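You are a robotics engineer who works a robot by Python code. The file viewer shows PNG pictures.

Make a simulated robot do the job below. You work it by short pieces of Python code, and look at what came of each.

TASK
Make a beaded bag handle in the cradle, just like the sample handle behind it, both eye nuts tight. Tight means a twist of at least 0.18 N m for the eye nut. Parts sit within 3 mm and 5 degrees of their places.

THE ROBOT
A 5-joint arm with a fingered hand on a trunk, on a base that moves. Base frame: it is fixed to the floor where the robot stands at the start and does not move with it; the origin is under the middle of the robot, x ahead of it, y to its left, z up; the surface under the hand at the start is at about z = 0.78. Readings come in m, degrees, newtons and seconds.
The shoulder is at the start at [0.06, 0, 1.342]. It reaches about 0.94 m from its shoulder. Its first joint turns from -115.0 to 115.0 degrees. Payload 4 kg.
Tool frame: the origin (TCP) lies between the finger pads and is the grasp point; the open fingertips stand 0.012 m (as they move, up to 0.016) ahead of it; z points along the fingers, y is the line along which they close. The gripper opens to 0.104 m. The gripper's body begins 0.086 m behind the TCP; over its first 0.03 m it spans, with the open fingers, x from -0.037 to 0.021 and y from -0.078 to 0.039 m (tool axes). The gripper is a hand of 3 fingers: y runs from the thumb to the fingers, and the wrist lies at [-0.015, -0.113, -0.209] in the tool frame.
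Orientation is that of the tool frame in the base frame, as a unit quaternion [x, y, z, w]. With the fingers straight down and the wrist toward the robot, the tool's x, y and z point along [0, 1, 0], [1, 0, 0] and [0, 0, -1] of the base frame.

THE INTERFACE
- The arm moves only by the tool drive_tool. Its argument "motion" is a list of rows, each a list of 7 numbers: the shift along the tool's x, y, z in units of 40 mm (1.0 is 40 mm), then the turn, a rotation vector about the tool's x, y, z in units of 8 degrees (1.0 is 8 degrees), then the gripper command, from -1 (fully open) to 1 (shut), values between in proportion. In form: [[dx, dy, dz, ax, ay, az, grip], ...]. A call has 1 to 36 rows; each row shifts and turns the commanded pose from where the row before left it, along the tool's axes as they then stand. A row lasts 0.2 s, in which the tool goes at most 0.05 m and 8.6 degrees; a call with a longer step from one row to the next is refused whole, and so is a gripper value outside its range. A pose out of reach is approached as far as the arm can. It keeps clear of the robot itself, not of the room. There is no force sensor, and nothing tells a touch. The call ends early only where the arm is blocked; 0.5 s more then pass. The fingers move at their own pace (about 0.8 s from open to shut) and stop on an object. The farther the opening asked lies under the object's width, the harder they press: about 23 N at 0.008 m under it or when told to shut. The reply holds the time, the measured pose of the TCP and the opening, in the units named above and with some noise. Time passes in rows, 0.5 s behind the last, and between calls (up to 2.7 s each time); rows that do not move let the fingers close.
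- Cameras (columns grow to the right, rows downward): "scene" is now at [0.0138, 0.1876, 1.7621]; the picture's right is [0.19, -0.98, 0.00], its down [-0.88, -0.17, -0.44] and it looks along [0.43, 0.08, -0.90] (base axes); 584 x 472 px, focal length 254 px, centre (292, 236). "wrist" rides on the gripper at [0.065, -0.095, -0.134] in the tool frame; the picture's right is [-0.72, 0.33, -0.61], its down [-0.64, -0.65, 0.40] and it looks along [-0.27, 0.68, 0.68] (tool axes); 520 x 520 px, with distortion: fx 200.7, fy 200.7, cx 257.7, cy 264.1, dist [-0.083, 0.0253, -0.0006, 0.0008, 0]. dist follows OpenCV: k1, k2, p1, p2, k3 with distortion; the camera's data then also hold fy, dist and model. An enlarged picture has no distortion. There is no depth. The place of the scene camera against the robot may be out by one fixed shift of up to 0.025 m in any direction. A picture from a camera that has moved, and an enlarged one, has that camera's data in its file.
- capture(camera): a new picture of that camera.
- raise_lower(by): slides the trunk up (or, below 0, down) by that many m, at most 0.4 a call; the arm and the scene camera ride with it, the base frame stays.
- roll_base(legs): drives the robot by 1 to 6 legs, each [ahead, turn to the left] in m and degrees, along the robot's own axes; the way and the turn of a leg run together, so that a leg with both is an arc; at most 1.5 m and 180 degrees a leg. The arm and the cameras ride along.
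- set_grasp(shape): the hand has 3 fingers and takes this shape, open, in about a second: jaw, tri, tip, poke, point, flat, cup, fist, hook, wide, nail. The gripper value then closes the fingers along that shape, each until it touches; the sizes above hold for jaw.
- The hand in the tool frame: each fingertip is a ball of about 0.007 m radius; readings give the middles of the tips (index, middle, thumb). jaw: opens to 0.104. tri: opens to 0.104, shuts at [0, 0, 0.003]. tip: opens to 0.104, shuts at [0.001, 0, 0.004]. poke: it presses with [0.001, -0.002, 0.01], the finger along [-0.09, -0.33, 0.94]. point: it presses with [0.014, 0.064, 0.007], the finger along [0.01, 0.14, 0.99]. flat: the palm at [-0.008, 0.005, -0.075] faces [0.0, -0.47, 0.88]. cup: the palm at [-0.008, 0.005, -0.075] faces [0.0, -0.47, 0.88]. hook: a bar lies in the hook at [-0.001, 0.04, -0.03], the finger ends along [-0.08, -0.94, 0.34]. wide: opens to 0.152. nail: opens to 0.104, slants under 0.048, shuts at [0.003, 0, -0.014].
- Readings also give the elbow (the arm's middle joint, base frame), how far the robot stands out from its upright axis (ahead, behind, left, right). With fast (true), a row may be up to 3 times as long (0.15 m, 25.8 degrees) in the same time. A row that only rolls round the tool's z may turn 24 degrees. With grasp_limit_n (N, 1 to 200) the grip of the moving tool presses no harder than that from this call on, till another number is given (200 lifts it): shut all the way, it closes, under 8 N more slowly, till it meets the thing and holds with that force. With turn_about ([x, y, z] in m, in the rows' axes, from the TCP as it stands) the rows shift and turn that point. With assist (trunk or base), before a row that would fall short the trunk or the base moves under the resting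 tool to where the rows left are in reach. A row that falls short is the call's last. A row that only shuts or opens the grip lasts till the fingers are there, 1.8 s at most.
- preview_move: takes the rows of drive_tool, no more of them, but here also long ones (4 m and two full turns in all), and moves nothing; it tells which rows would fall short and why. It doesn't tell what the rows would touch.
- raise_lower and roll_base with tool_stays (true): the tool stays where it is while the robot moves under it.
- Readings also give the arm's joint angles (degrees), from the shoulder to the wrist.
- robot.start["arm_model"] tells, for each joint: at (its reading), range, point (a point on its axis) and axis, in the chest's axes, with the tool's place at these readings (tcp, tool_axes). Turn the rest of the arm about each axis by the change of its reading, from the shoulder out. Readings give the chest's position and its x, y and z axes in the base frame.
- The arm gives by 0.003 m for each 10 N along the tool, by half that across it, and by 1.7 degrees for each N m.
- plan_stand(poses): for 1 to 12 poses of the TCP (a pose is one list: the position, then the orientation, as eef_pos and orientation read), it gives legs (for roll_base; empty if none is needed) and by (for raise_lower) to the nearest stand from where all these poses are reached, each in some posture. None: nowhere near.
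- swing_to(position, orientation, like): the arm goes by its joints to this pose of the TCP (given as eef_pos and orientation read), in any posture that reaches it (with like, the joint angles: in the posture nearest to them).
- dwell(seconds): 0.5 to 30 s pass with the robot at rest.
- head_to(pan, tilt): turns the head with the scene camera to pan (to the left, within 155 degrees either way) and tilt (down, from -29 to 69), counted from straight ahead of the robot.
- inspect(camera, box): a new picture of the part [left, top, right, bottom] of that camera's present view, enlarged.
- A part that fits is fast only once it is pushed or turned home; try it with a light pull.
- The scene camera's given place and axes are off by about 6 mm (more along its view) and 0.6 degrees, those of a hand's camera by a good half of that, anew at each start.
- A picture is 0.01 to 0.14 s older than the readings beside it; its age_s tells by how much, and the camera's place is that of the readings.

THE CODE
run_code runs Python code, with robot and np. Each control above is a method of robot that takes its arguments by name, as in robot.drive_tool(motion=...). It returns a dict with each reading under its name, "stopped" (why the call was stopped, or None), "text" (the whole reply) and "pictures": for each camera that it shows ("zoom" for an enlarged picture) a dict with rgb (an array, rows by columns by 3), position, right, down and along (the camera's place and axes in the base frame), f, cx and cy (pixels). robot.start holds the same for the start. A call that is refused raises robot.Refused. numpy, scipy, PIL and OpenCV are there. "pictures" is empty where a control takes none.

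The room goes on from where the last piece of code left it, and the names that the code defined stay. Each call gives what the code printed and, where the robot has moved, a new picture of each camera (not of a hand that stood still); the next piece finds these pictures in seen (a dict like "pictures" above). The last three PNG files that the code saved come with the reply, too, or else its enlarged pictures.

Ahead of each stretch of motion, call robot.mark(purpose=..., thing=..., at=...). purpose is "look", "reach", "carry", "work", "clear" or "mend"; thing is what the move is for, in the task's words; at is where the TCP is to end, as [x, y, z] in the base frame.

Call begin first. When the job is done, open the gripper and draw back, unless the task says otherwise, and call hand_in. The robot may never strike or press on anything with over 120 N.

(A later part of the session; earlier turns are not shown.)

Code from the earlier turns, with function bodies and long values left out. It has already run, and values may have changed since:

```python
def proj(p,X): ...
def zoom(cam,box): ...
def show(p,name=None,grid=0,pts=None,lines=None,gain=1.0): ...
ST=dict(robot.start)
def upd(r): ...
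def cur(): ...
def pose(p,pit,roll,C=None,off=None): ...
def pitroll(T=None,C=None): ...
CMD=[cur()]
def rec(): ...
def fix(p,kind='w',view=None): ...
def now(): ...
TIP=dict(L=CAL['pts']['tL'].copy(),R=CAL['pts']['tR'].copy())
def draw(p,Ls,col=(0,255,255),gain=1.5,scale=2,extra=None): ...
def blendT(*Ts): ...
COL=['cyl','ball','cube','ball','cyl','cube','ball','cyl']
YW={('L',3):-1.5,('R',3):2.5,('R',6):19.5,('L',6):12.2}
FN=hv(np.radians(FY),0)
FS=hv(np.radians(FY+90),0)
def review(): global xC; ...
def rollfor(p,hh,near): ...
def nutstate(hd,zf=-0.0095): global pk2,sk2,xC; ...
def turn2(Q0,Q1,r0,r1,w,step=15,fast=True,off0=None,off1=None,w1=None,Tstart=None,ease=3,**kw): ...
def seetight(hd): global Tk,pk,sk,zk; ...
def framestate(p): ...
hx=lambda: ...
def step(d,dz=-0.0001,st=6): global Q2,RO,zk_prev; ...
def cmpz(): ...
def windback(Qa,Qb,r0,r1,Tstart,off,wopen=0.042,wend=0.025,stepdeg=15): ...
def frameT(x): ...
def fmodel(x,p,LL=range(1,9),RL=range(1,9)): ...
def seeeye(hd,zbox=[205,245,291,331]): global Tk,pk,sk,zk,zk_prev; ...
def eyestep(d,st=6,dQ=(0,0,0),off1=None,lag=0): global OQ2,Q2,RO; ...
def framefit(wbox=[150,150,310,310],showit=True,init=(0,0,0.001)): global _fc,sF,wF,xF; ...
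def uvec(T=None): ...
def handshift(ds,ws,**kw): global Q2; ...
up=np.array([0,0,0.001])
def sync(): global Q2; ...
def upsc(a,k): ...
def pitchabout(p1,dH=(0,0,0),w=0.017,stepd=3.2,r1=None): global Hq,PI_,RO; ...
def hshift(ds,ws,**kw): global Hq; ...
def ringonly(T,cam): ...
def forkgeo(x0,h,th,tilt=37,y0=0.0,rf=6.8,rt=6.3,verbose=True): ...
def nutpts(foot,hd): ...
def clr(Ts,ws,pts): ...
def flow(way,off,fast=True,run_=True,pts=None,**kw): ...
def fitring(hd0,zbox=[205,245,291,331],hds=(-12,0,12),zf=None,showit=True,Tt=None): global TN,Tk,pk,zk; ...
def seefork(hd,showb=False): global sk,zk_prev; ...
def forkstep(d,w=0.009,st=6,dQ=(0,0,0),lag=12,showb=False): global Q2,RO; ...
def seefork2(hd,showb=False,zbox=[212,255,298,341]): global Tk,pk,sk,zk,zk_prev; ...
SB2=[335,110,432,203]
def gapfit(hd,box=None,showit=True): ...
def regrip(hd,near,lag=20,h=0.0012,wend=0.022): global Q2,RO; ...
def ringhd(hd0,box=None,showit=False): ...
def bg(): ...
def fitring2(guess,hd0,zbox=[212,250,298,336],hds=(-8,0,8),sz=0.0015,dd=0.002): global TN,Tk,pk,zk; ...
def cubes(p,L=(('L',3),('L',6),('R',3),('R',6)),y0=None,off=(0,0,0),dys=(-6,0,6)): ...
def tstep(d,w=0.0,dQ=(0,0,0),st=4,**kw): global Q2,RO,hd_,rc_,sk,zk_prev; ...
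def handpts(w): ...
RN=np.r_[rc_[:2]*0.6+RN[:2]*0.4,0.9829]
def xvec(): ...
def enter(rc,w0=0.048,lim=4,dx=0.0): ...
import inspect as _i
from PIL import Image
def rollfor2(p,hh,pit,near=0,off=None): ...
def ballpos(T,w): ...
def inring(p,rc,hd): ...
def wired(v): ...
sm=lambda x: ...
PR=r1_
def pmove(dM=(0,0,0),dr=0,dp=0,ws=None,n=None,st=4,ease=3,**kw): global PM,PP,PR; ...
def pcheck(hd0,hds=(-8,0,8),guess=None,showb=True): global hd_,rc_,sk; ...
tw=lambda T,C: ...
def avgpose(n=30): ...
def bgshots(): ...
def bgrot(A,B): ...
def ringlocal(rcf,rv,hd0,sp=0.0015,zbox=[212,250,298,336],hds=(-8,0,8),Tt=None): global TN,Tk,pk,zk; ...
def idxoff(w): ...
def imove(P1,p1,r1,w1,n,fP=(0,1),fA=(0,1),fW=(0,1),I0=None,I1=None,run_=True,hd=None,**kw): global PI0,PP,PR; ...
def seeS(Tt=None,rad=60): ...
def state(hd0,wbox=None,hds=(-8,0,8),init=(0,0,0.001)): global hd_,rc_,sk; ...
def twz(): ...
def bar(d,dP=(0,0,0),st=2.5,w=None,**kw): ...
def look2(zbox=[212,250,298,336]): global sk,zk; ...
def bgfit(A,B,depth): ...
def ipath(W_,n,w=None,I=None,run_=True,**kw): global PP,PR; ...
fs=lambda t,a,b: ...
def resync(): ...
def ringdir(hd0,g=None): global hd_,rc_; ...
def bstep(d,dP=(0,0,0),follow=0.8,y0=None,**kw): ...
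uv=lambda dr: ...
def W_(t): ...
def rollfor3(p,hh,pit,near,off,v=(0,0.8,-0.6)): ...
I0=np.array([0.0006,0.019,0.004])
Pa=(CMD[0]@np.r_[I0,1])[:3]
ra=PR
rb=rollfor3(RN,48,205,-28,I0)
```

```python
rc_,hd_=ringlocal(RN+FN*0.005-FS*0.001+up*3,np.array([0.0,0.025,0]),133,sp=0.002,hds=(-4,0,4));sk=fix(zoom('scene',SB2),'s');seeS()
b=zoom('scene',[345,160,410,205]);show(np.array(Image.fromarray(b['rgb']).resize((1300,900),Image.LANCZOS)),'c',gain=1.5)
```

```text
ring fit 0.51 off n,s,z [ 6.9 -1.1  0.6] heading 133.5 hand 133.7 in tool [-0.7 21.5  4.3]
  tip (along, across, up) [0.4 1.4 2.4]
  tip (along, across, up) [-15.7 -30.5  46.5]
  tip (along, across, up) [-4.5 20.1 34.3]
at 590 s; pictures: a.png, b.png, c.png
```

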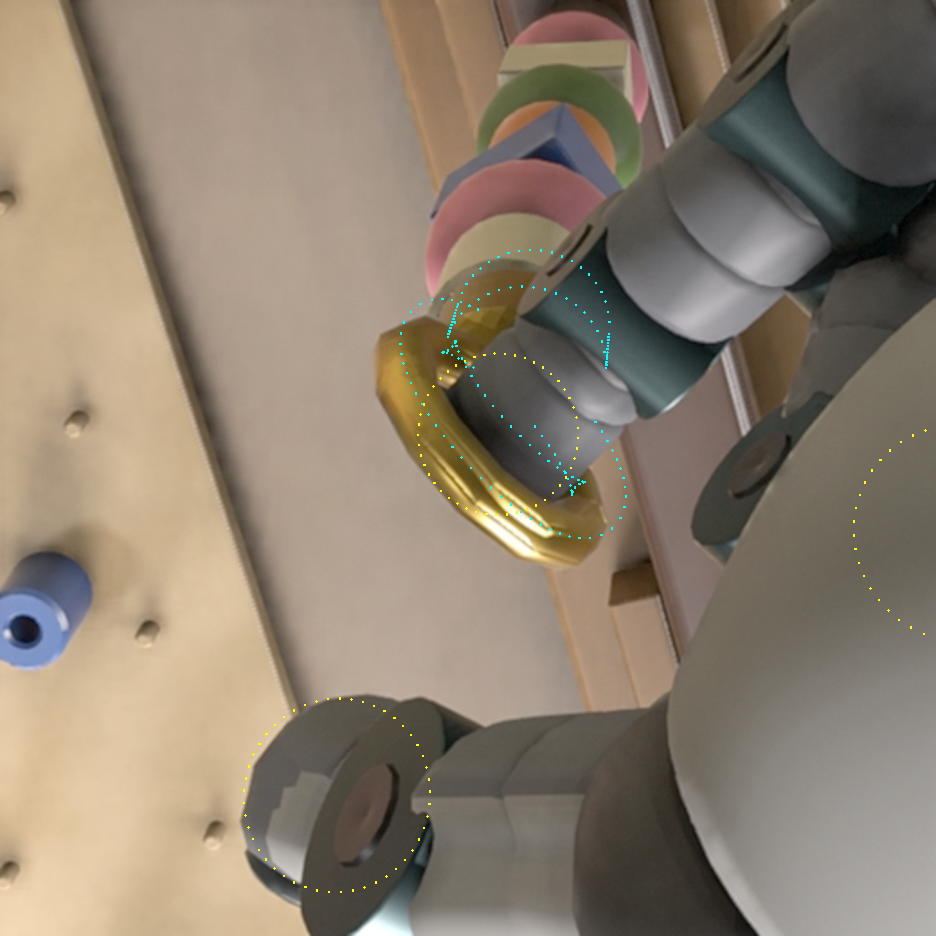

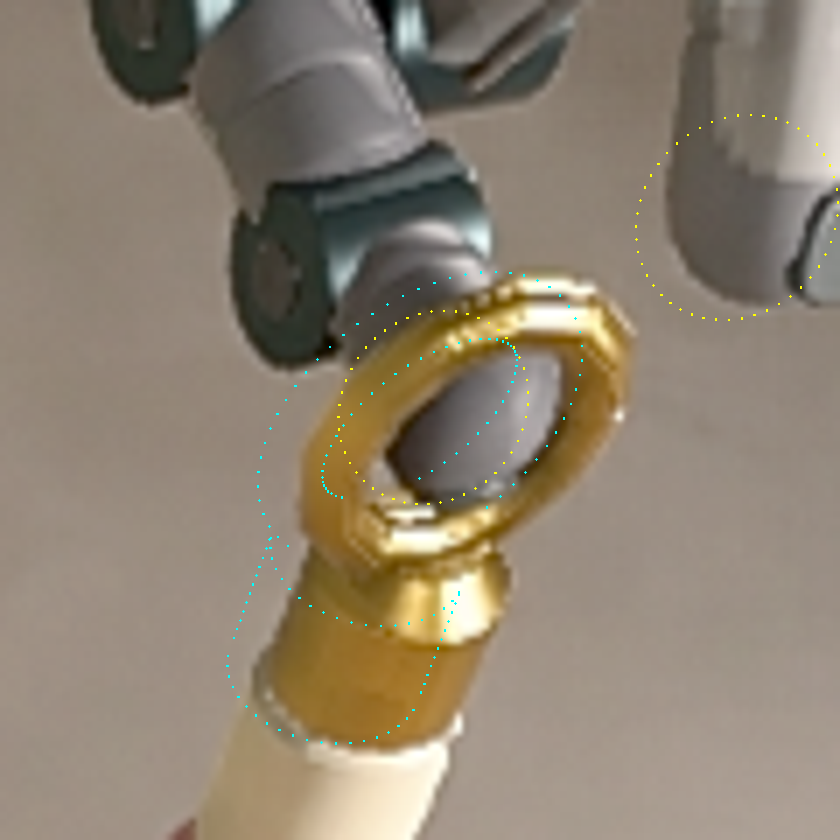

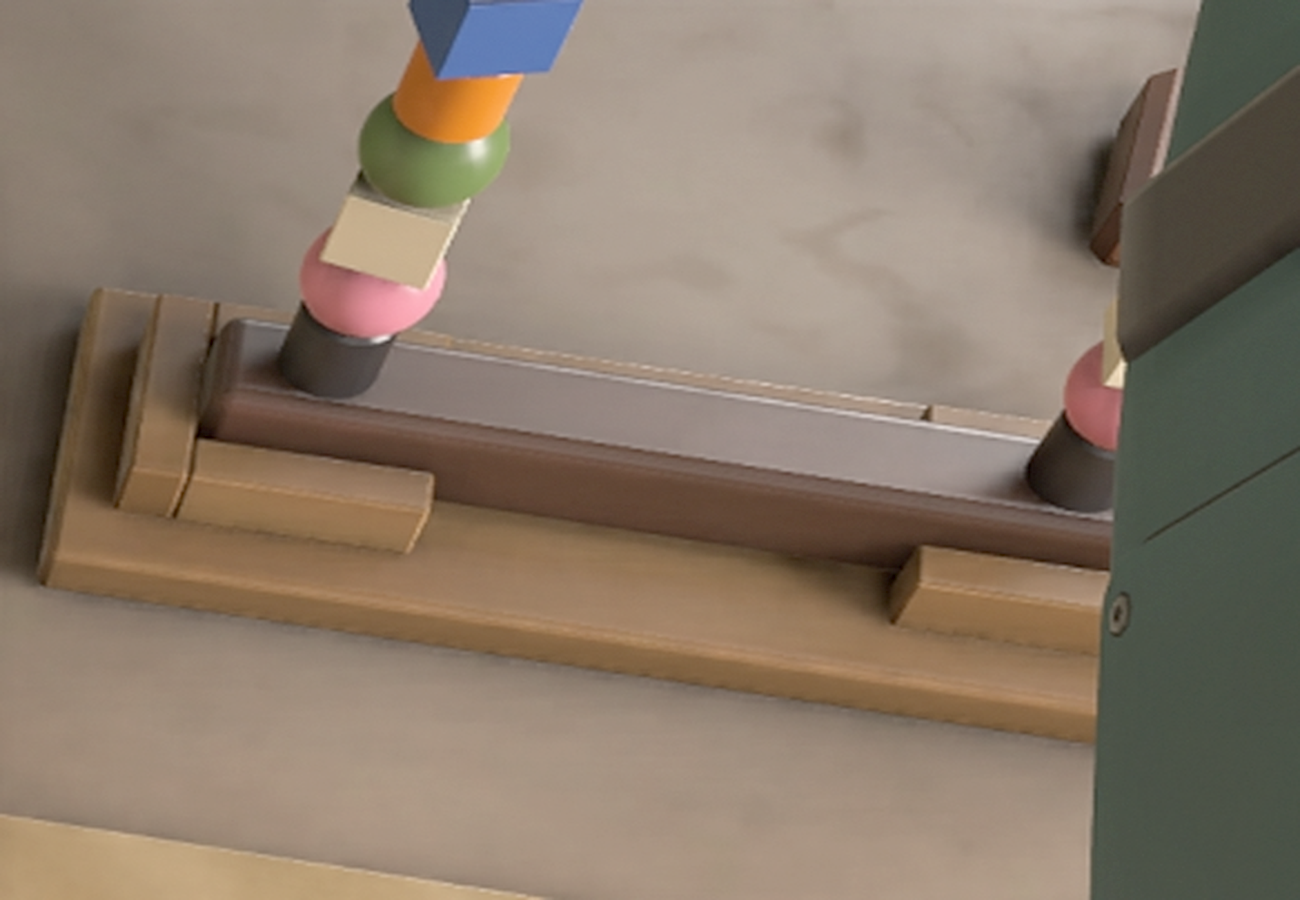

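```python
Pa=(CMD[0]@np.r_[I0,1])[:3];ra=PR
ipath(lambda t:(Pa+(FS*0.0022-up*2.0)*t,205,ra,0.022),6,I=I0);look2()
```

```text
t 592.1 None open 0.0254 [-7.0, 60.3, 0.0, 39.8, 0.0, 105.0, -24.6] tips [[0.1, 18.8, 4.3], [0.6, -18.5, 3.6]] cam-cmd [ 1.3 -0.1 -0.3] eef-cmd [-0.7 -1.1  0.4] hx 133.9
frame (right, down mm) L1: [ 2.1 -1. ] L5: [ 1.6 -1.2] R1: [ 2.1 -0.9] R5: [ 2.  -6.2]
at 592 s; pictures: scene, wrist, a.png
```

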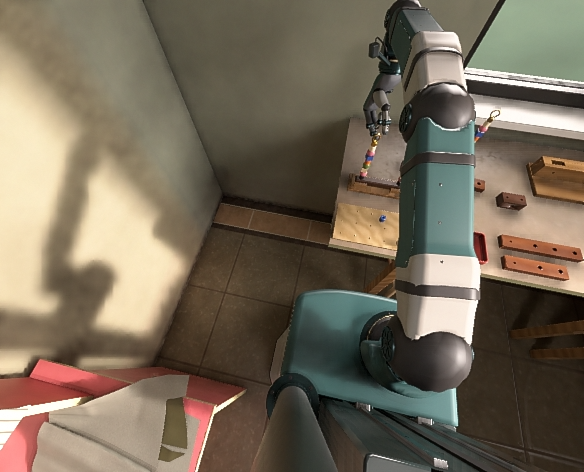

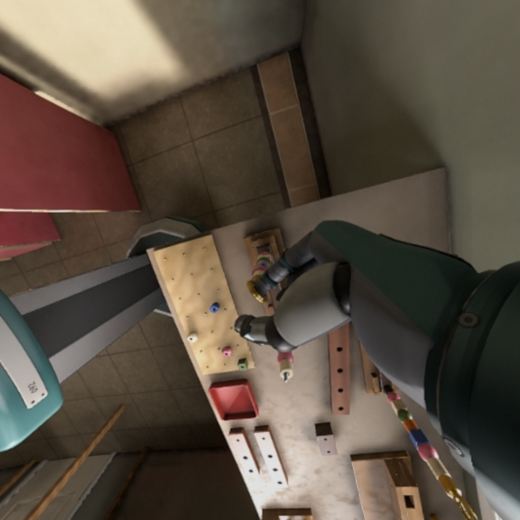

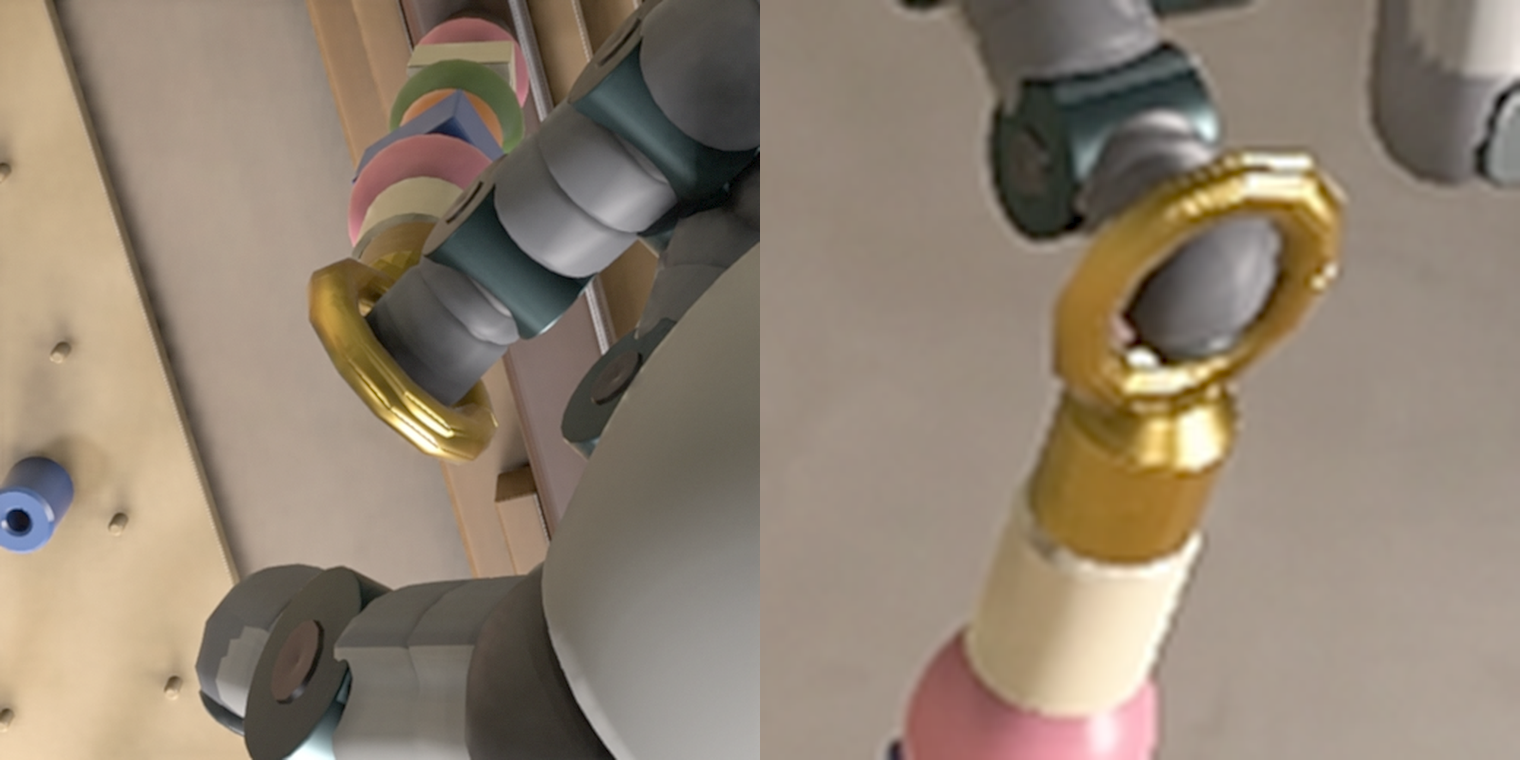

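```python
Ia=np.array([0.0003,0.0188,0.0042]);Ib=np.array([0.0009,0.0128,0.0042]);Pa=(CMD[0]@np.r_[Ia,1])[:3];ra=PR;dP=-FN*0.003+FS*0.0005
for p_ in range(205,215): 
    T,q,ok=pose(Pa+dP,p_,ra+3,off=Ib);print(p_,q.round(1),ok)
```

```text
205 [ -7.2  60.7  39.9 104.4 -21.5] True
206 [ -7.2  62.1  37.6 106.3 -21.5] True
207 [ -7.2  63.6  35.1 108.3 -21.5] True
208 [ -7.2  65.3  32.2 110.4 -21.5] True
209 [ -7.2  67.2  29.  112.8 -21.5] True
210 [ -7.2  69.5  25.1 115.4 -21.5] False
211 [ -7.2  72.7  19.3 119.  -21.5] False
212 [ -7.2  76.5  12.3 123.2 -21.5] False
213 [ -7.2  76.8  12.3 123.9 -21.5] False
214 [ -7.2  77.   12.3 124.7 -21.5] False
at 592 s; pictures: none, as the robot has not moved
```

```python
pw=fix(zoom('wrist',[100,190,230,320]),'w');show(np.array(Image.fromarray(pw['rgb']).resize((1040,1040),Image.LANCZOS)),'a',gain=2.0)
ps=fix(zoom('scene',[340,235,440,315]),'s');print(ps['rgb'].shape)
bx,by,bh=ST['robot x, y, heading']
def circ(r,z,c=(bx,by)): a=np.radians(np.arange(0,360,3));return np.c_[c[0]+r*np.cos(a),c[1]+r*np.sin(a),np.full(len(a),z)]
show(draw(pw,[circ(0.29,0.1)],extra=[circ(0.33,0.1)],scale=2,gain=2.0),'a')
show(draw(ps,[circ(0.02,0.0,(0.358,0.267))],extra=[circ(0.33,0.1)],scale=2,gain=2.0),'b')
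```

```text
(472, 584, 3)
at 592 s; pictures: a.png, b.png
```

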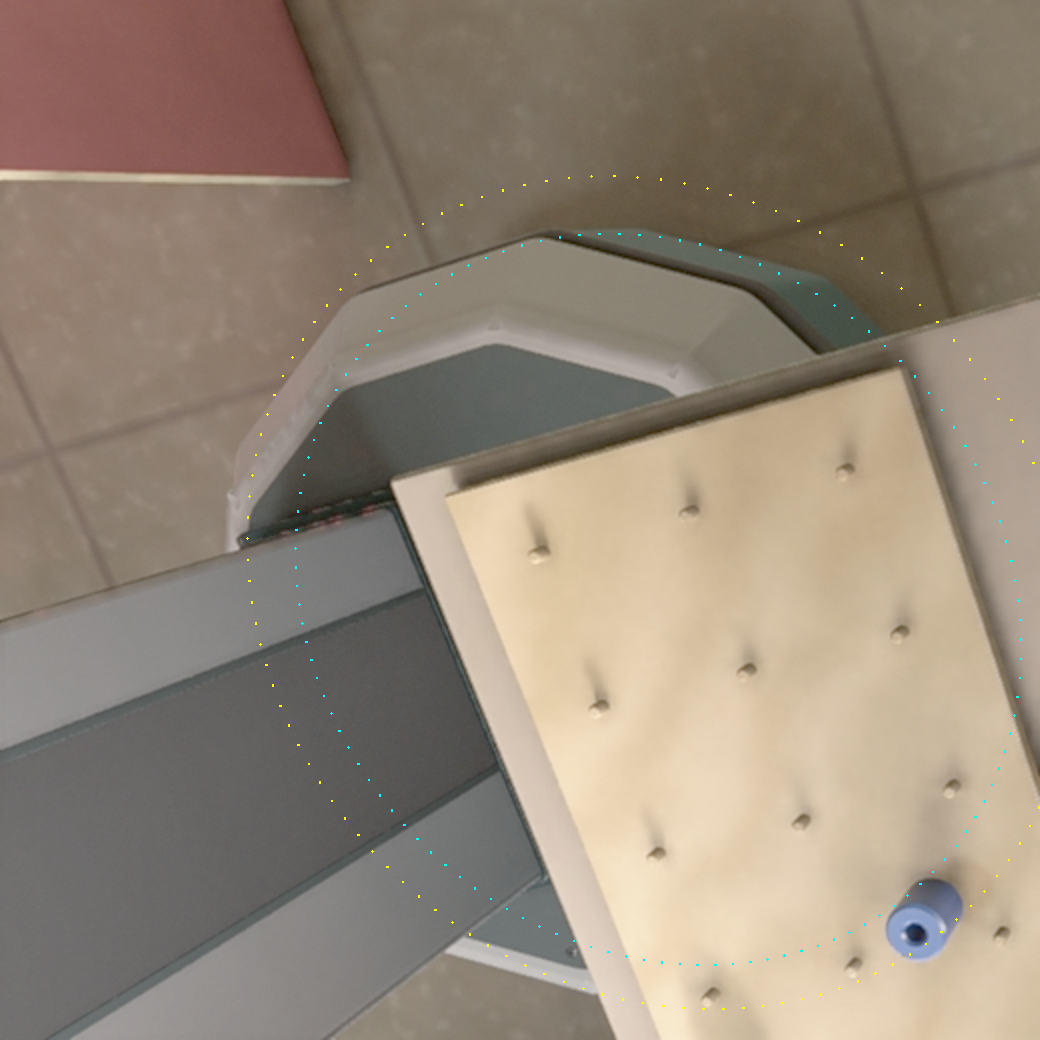

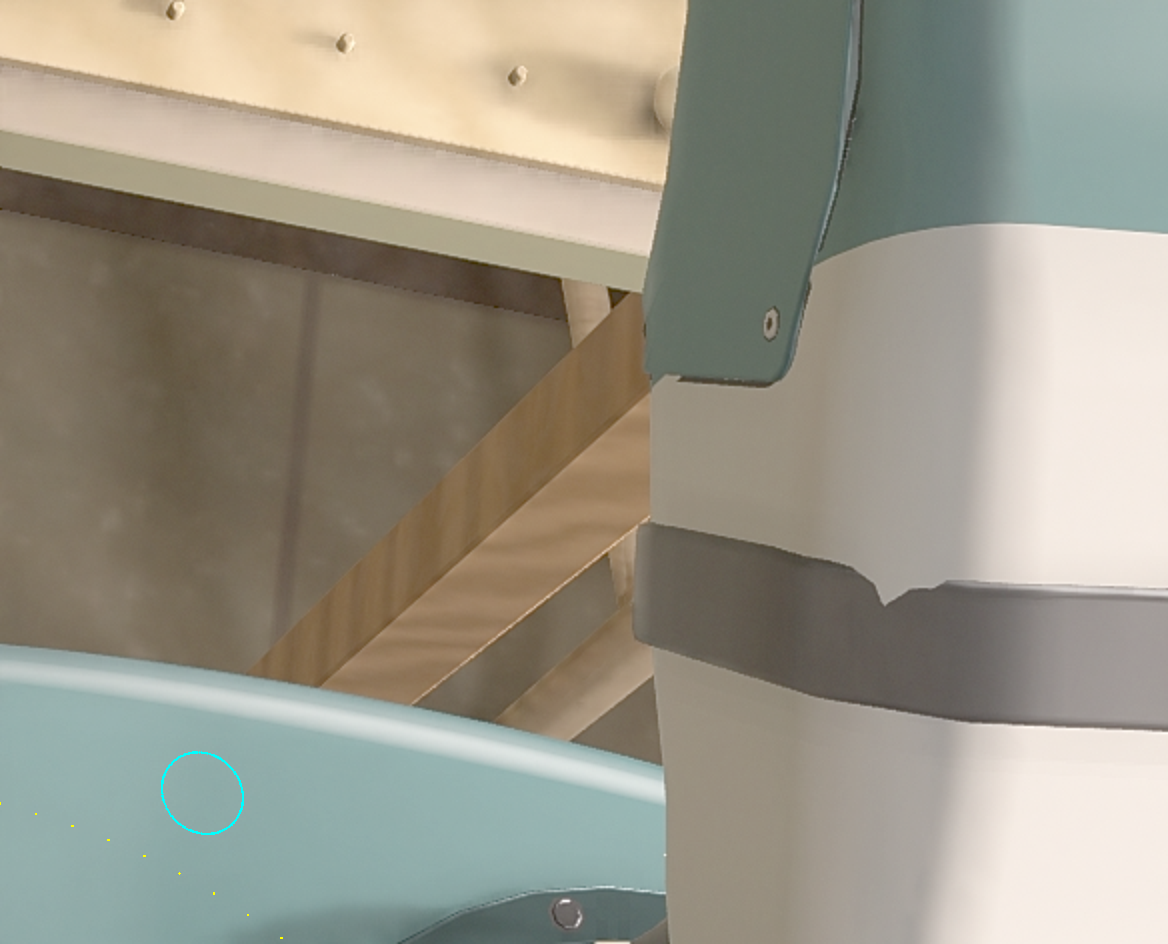

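```python
robot.mark(purpose='mend',thing='left eye nut',at=np.round(ST['eef_pos'],4).tolist())
Tb=blendT(now(),cur())
r=upd(robot.raise_lower(by=0.11,tool_stays=True));print(r['t'],r['stopped'],r['eef_pos'],r['joint angles'])
r=upd(robot.roll_base(legs=[[0.04,0]],tool_stays=True));print(r['t'],r['stopped'],r['eef_pos'],r['joint angles'],r['robot x, y, heading'],r['fingertips'])
Ta=blendT(now(),cur());print('tool moved',((Ta[:3,3]-Tb[:3,3])*1e3).round(1),pitroll(Ta))
PP,PR=pitroll(Ta);CMD[0]=pose((Ta@np.r_[Ia,1])[:3],PP,PR,off=Ia)[0];rec()
ps=fix(robot.capture(camera='scene')['pictures']['scene'],'s');print(proj(ps,np.array([RN,np.r_[TIP['L'][:2],0.79],TIP['R'],np.r_[TIP['R'][:2],0.79]])))
```

```text
594.3 None [0.5167, 0.5066, 1.0023] [-7.0, 66.8, 0.0, 45.3, 0.0, 93.1, -24.6]
595.8 None [0.5171, 0.5076, 1.0018] [-7.7, 57.3, 0.0, 63.6, 0.0, 84.2, -24.5] [0.0016, 0.3074, 14.4] [[-0.0006, 0.0203, 0.005], [-0.0089, -0.0041, -0.0468], [0.0006, -0.0185, 0.0036]]
tool moved [-0.9  0.5  0.4] [205.1164 -24.4762]
[[363.8461 175.9574]
 [351.1572 209.1704]
 [403.4554 185.3593]
 [384.4911 215.0302]]
at 596 s; pictures: scene, wrist
```

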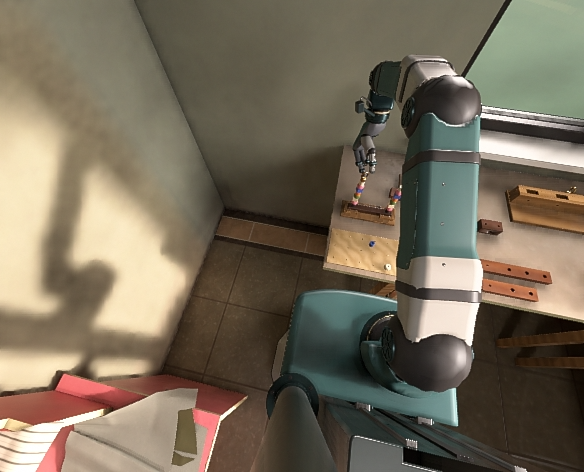

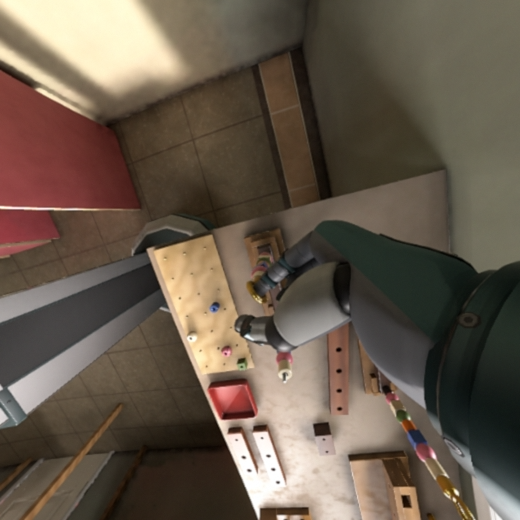

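```python
SB2=[325,145,422,238];look2()
Ia=np.array([0.0,0.0198,0.0046]);Pa=(CMD[0]@np.r_[Ia,1])[:3];ra=PR;dP=-FN*0.002
for p_ in range(216,228): 
    T,q,ok=pose(Pa+dP,p_,rollfor3(Pa,43,p_,-20,Ib),off=Ib);print(p_,q.round(1),ok)
```

```text
frame (right, down mm) L1: [ 2.  -0.2] L5: [ 1.7 -0.2] R1: [2. 0.] R5: [ 1.7 -1.3]
216 [ -7.5  70.3  44.3 101.4 -17.5] True
217 [ -7.4  71.6  42.3 103.2 -17.3] True
218 [ -7.4  72.9  40.1 105.  -17.1] True
219 [ -7.4  74.3  37.9 106.8 -16.9] True
220 [ -7.4  75.8  35.4 108.8 -16.6] True
221 [ -7.4  77.4  32.7 110.9 -16.4] True
222 [ -7.4  79.3  29.6 113.1 -16.2] True
223 [ -7.4  81.4  25.9 115.7 -16. ] False
224 [ -7.3  84.3  20.8 118.9 -15.7] False
225 [ -7.3  88.9  12.3 123.8 -15.5] False
226 [ -7.3  89.1  12.3 124.6 -15.2] False
227 [ -7.3  89.4  12.3 125.3 -15. ] False
at 596 s; pictures: a.png
```

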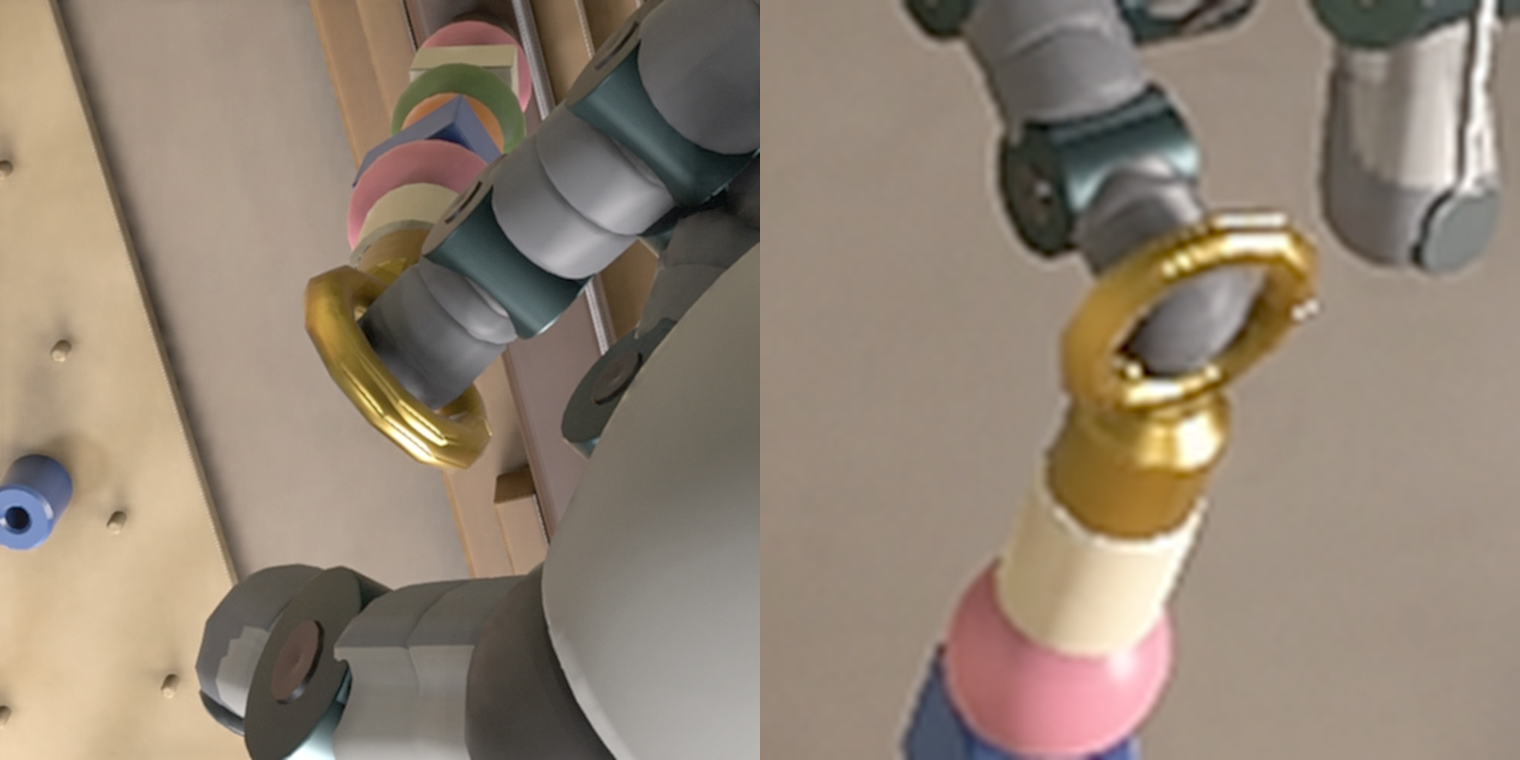

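```python
rb=rollfor3(Pa,43,221,-17,Ib)
ipath(lambda t:(Pa+FN*0.001*fs(t,0,0.55)+up*3.0*np.clip((t-0.5)/0.5,0,1),205+16*fs(t,0,0.55),ra+(rb-ra)*fs(t,0,0.55),0.022-0.011*fs(t,0,0.45)),14,I=lambda t:Ia+(Ib+[0,0.0005,0]-Ia)*fs(t,0,0.45));look2()
```

```text
t 598.7 None open 0.0121 [-7.3, 76.5, 0.0, 33.8, 0.0, 110.5, -16.5] tips [[1.4, 12.9, 4.2], [-0.2, -12.9, 3.7]] cam-cmd [ 0.7 -0.9  0.2] eef-cmd [-1.8 -0.9 -0.9] hx 124.2
frame (right, down mm) L1: [1.1 1.3] L5: [0.6 3.7] R1: [-3.3  2.5] R5: [-2.5 -0.2]
at 599 s; pictures: scene, wrist, a.png
```

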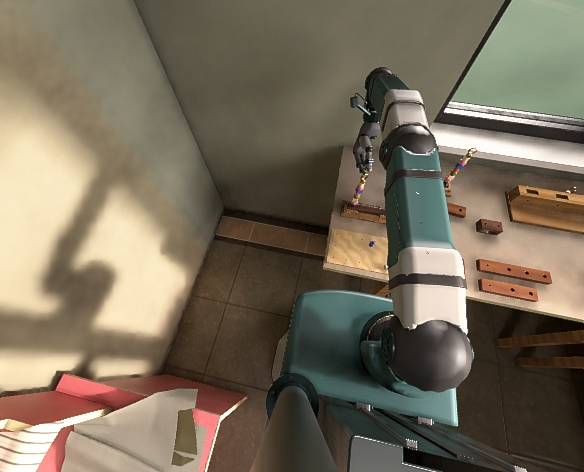

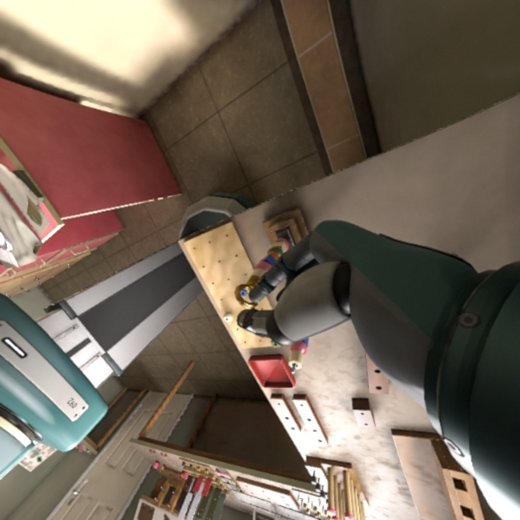

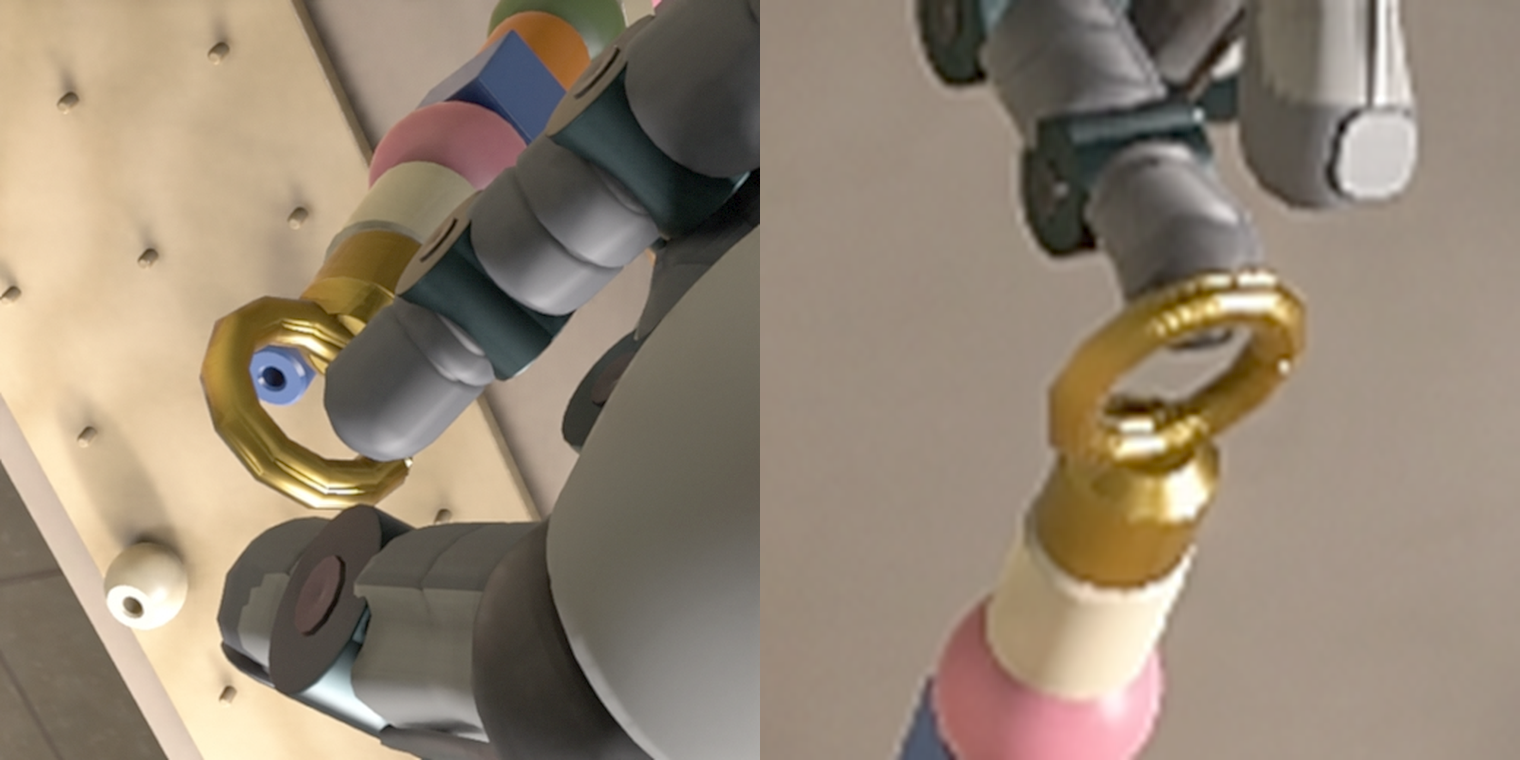

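```python
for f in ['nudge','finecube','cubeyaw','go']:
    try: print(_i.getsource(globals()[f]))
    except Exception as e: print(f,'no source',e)
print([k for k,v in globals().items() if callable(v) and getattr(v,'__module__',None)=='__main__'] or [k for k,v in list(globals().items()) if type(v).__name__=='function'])
print(COL,YW)
look2();print(cubes(sk,L=(('L',3),('L',6)),y0=(2,-60)))
show(draw(sk,[],scale=1.8,gain=1.4),'b')
```

```text
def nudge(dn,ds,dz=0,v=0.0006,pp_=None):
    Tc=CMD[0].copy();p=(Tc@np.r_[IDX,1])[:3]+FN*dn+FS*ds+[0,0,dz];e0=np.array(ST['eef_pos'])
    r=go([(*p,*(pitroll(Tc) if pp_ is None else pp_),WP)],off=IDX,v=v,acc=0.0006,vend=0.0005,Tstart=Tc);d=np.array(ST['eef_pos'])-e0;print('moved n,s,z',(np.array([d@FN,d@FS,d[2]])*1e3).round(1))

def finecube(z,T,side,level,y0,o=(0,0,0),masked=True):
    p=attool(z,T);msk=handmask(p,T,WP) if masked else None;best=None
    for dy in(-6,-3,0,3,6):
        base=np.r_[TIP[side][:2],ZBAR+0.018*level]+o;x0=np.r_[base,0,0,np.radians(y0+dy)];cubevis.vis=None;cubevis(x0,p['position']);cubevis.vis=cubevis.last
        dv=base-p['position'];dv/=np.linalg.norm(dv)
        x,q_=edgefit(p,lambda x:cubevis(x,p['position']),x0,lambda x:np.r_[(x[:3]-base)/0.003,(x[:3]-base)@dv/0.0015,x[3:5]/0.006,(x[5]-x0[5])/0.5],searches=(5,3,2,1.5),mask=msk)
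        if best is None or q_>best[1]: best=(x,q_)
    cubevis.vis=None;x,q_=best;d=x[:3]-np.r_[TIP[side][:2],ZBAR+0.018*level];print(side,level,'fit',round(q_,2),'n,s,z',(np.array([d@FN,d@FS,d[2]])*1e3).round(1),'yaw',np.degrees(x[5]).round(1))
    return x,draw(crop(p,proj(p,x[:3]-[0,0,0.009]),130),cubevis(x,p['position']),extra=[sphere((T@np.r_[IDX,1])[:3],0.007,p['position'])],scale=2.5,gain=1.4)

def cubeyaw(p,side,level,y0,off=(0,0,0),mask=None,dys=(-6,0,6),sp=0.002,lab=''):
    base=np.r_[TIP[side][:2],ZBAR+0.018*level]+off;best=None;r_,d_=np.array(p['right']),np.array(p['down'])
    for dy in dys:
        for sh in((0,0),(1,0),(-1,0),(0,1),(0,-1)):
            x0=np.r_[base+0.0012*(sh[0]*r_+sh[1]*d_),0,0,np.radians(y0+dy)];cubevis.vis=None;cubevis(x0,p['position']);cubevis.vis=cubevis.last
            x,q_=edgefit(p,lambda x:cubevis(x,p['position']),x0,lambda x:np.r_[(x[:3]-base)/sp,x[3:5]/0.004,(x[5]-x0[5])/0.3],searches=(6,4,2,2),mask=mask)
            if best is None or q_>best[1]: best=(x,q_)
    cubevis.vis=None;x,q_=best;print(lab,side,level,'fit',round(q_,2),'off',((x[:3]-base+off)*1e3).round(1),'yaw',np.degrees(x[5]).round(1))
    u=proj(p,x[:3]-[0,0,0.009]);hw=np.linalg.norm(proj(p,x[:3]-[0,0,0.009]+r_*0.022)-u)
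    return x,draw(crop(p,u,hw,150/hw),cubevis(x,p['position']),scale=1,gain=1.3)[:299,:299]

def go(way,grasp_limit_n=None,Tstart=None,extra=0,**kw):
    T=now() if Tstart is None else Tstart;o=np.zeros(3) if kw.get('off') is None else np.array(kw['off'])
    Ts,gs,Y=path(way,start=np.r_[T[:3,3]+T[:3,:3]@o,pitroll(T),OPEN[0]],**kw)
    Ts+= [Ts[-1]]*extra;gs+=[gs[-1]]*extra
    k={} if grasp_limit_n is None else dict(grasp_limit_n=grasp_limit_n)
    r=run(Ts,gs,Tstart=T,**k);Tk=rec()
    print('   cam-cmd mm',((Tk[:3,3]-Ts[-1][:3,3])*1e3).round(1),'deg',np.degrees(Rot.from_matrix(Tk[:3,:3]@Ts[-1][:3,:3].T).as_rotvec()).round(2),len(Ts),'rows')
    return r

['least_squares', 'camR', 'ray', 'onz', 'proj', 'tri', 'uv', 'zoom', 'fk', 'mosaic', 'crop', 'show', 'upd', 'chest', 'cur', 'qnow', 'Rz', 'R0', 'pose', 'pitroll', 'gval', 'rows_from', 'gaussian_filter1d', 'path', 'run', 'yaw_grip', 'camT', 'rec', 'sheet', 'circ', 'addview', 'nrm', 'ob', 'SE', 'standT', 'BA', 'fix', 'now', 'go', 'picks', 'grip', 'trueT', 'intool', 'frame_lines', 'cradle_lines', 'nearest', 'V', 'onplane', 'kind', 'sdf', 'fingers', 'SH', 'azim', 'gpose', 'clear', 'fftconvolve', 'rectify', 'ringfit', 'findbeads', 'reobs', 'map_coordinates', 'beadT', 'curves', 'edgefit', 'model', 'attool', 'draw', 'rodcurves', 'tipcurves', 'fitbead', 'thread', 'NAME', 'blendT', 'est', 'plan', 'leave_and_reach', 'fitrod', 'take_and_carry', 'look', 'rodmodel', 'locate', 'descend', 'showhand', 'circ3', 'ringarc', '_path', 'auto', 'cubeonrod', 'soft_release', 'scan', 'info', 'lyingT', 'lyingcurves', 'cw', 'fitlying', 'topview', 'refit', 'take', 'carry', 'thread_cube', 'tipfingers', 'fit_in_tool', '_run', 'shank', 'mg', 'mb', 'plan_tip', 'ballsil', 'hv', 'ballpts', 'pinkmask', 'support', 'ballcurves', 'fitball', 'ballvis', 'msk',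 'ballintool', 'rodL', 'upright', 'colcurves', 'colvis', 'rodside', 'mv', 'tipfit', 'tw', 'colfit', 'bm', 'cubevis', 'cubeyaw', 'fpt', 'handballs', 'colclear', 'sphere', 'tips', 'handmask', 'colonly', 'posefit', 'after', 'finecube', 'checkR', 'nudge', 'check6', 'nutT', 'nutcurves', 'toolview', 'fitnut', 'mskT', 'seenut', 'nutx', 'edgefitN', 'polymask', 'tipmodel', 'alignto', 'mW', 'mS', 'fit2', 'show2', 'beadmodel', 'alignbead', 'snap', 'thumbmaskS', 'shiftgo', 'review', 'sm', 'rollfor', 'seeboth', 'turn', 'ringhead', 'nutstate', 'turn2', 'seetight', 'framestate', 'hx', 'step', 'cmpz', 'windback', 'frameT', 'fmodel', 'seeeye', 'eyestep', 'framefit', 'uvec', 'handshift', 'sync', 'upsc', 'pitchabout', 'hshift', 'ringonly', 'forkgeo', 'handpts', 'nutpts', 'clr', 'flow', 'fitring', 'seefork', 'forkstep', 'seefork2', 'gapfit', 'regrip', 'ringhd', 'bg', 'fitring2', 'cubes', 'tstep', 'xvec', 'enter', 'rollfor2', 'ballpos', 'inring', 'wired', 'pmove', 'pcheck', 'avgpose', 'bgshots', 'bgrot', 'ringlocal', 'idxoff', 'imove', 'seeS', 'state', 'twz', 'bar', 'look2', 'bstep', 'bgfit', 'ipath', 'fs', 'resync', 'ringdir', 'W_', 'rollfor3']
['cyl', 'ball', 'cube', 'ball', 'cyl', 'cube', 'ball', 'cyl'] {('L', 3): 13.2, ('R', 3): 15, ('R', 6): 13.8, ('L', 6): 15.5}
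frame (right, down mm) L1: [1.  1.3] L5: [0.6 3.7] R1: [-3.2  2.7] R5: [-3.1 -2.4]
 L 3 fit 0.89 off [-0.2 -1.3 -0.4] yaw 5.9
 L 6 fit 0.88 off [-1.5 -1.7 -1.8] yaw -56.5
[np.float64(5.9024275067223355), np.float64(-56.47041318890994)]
at 599 s; pictures: a.png, b.png
```

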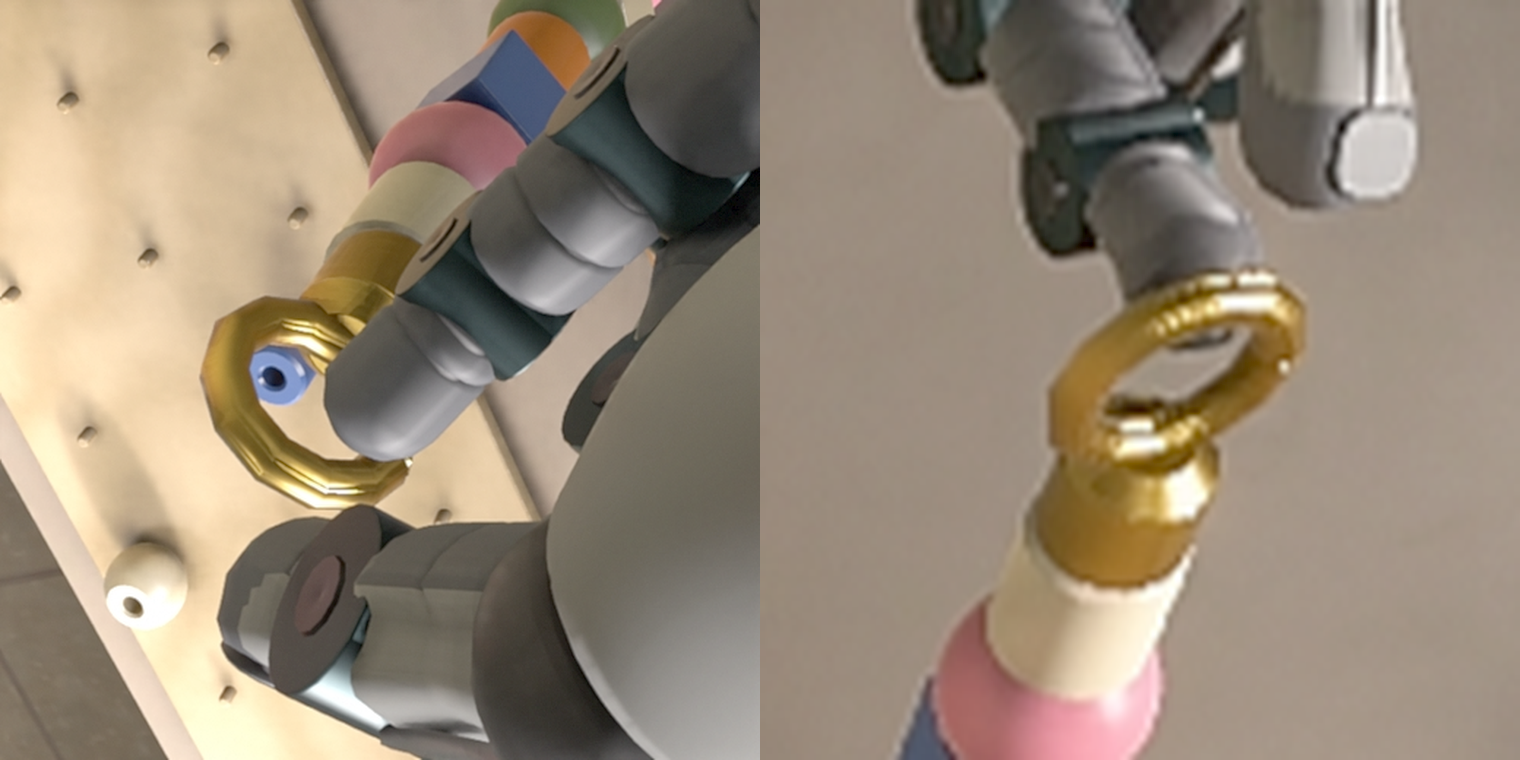

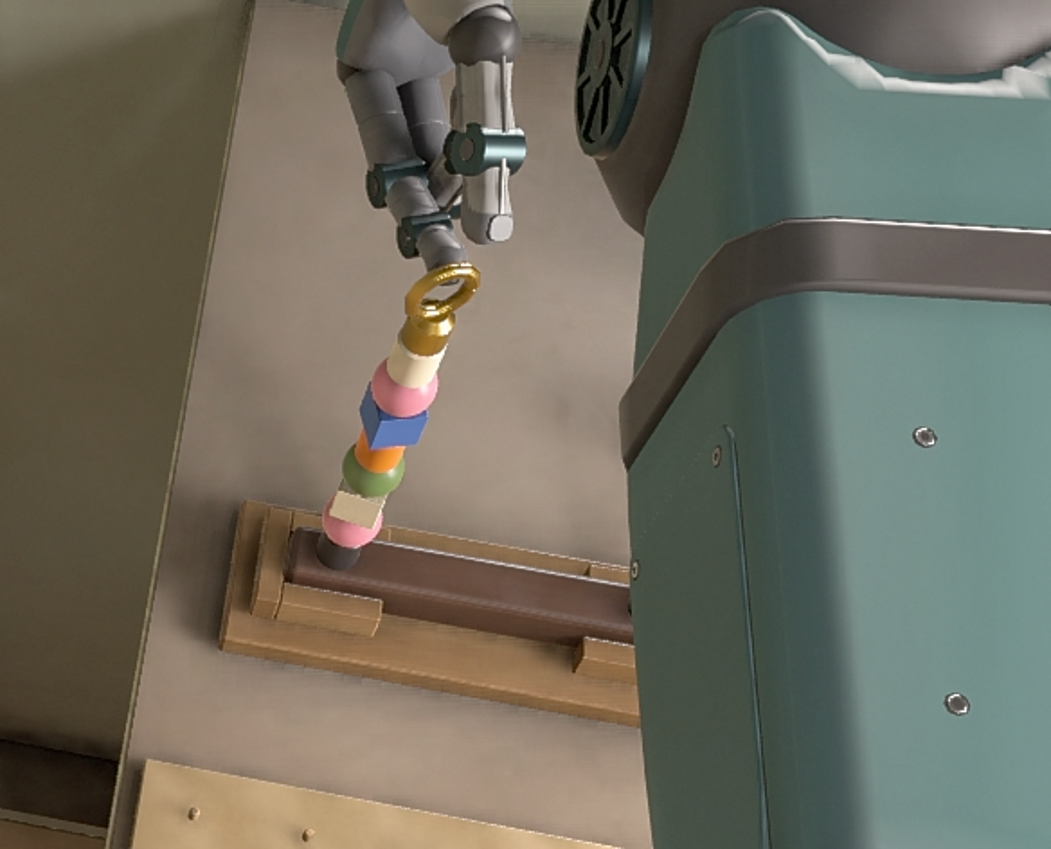

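```python
pN1=fix(zoom('scene',[548,172,584,201]),'s');show(np.array(Image.fromarray(pN1['rgb']).resize((1168,944),Image.LANCZOS)),'a',gain=1.5)
pf=fix(zoom('scene',[440,130,584,360]),'s');show(np.array(Image.fromarray(pf['rgb']).resize((pf['rgb'].shape[1]*2,pf['rgb'].shape[0]*2),Image.LANCZOS)),'b',gain=1.6)
print(pN1['rgb'].shape,pf['rgb'].shape,pN1['position'])
```

```text
(472, 584, 3) (472, 584, 3) [-0.0389  0.4871  1.6074]
at 599 s; pictures: a.png, b.png
```

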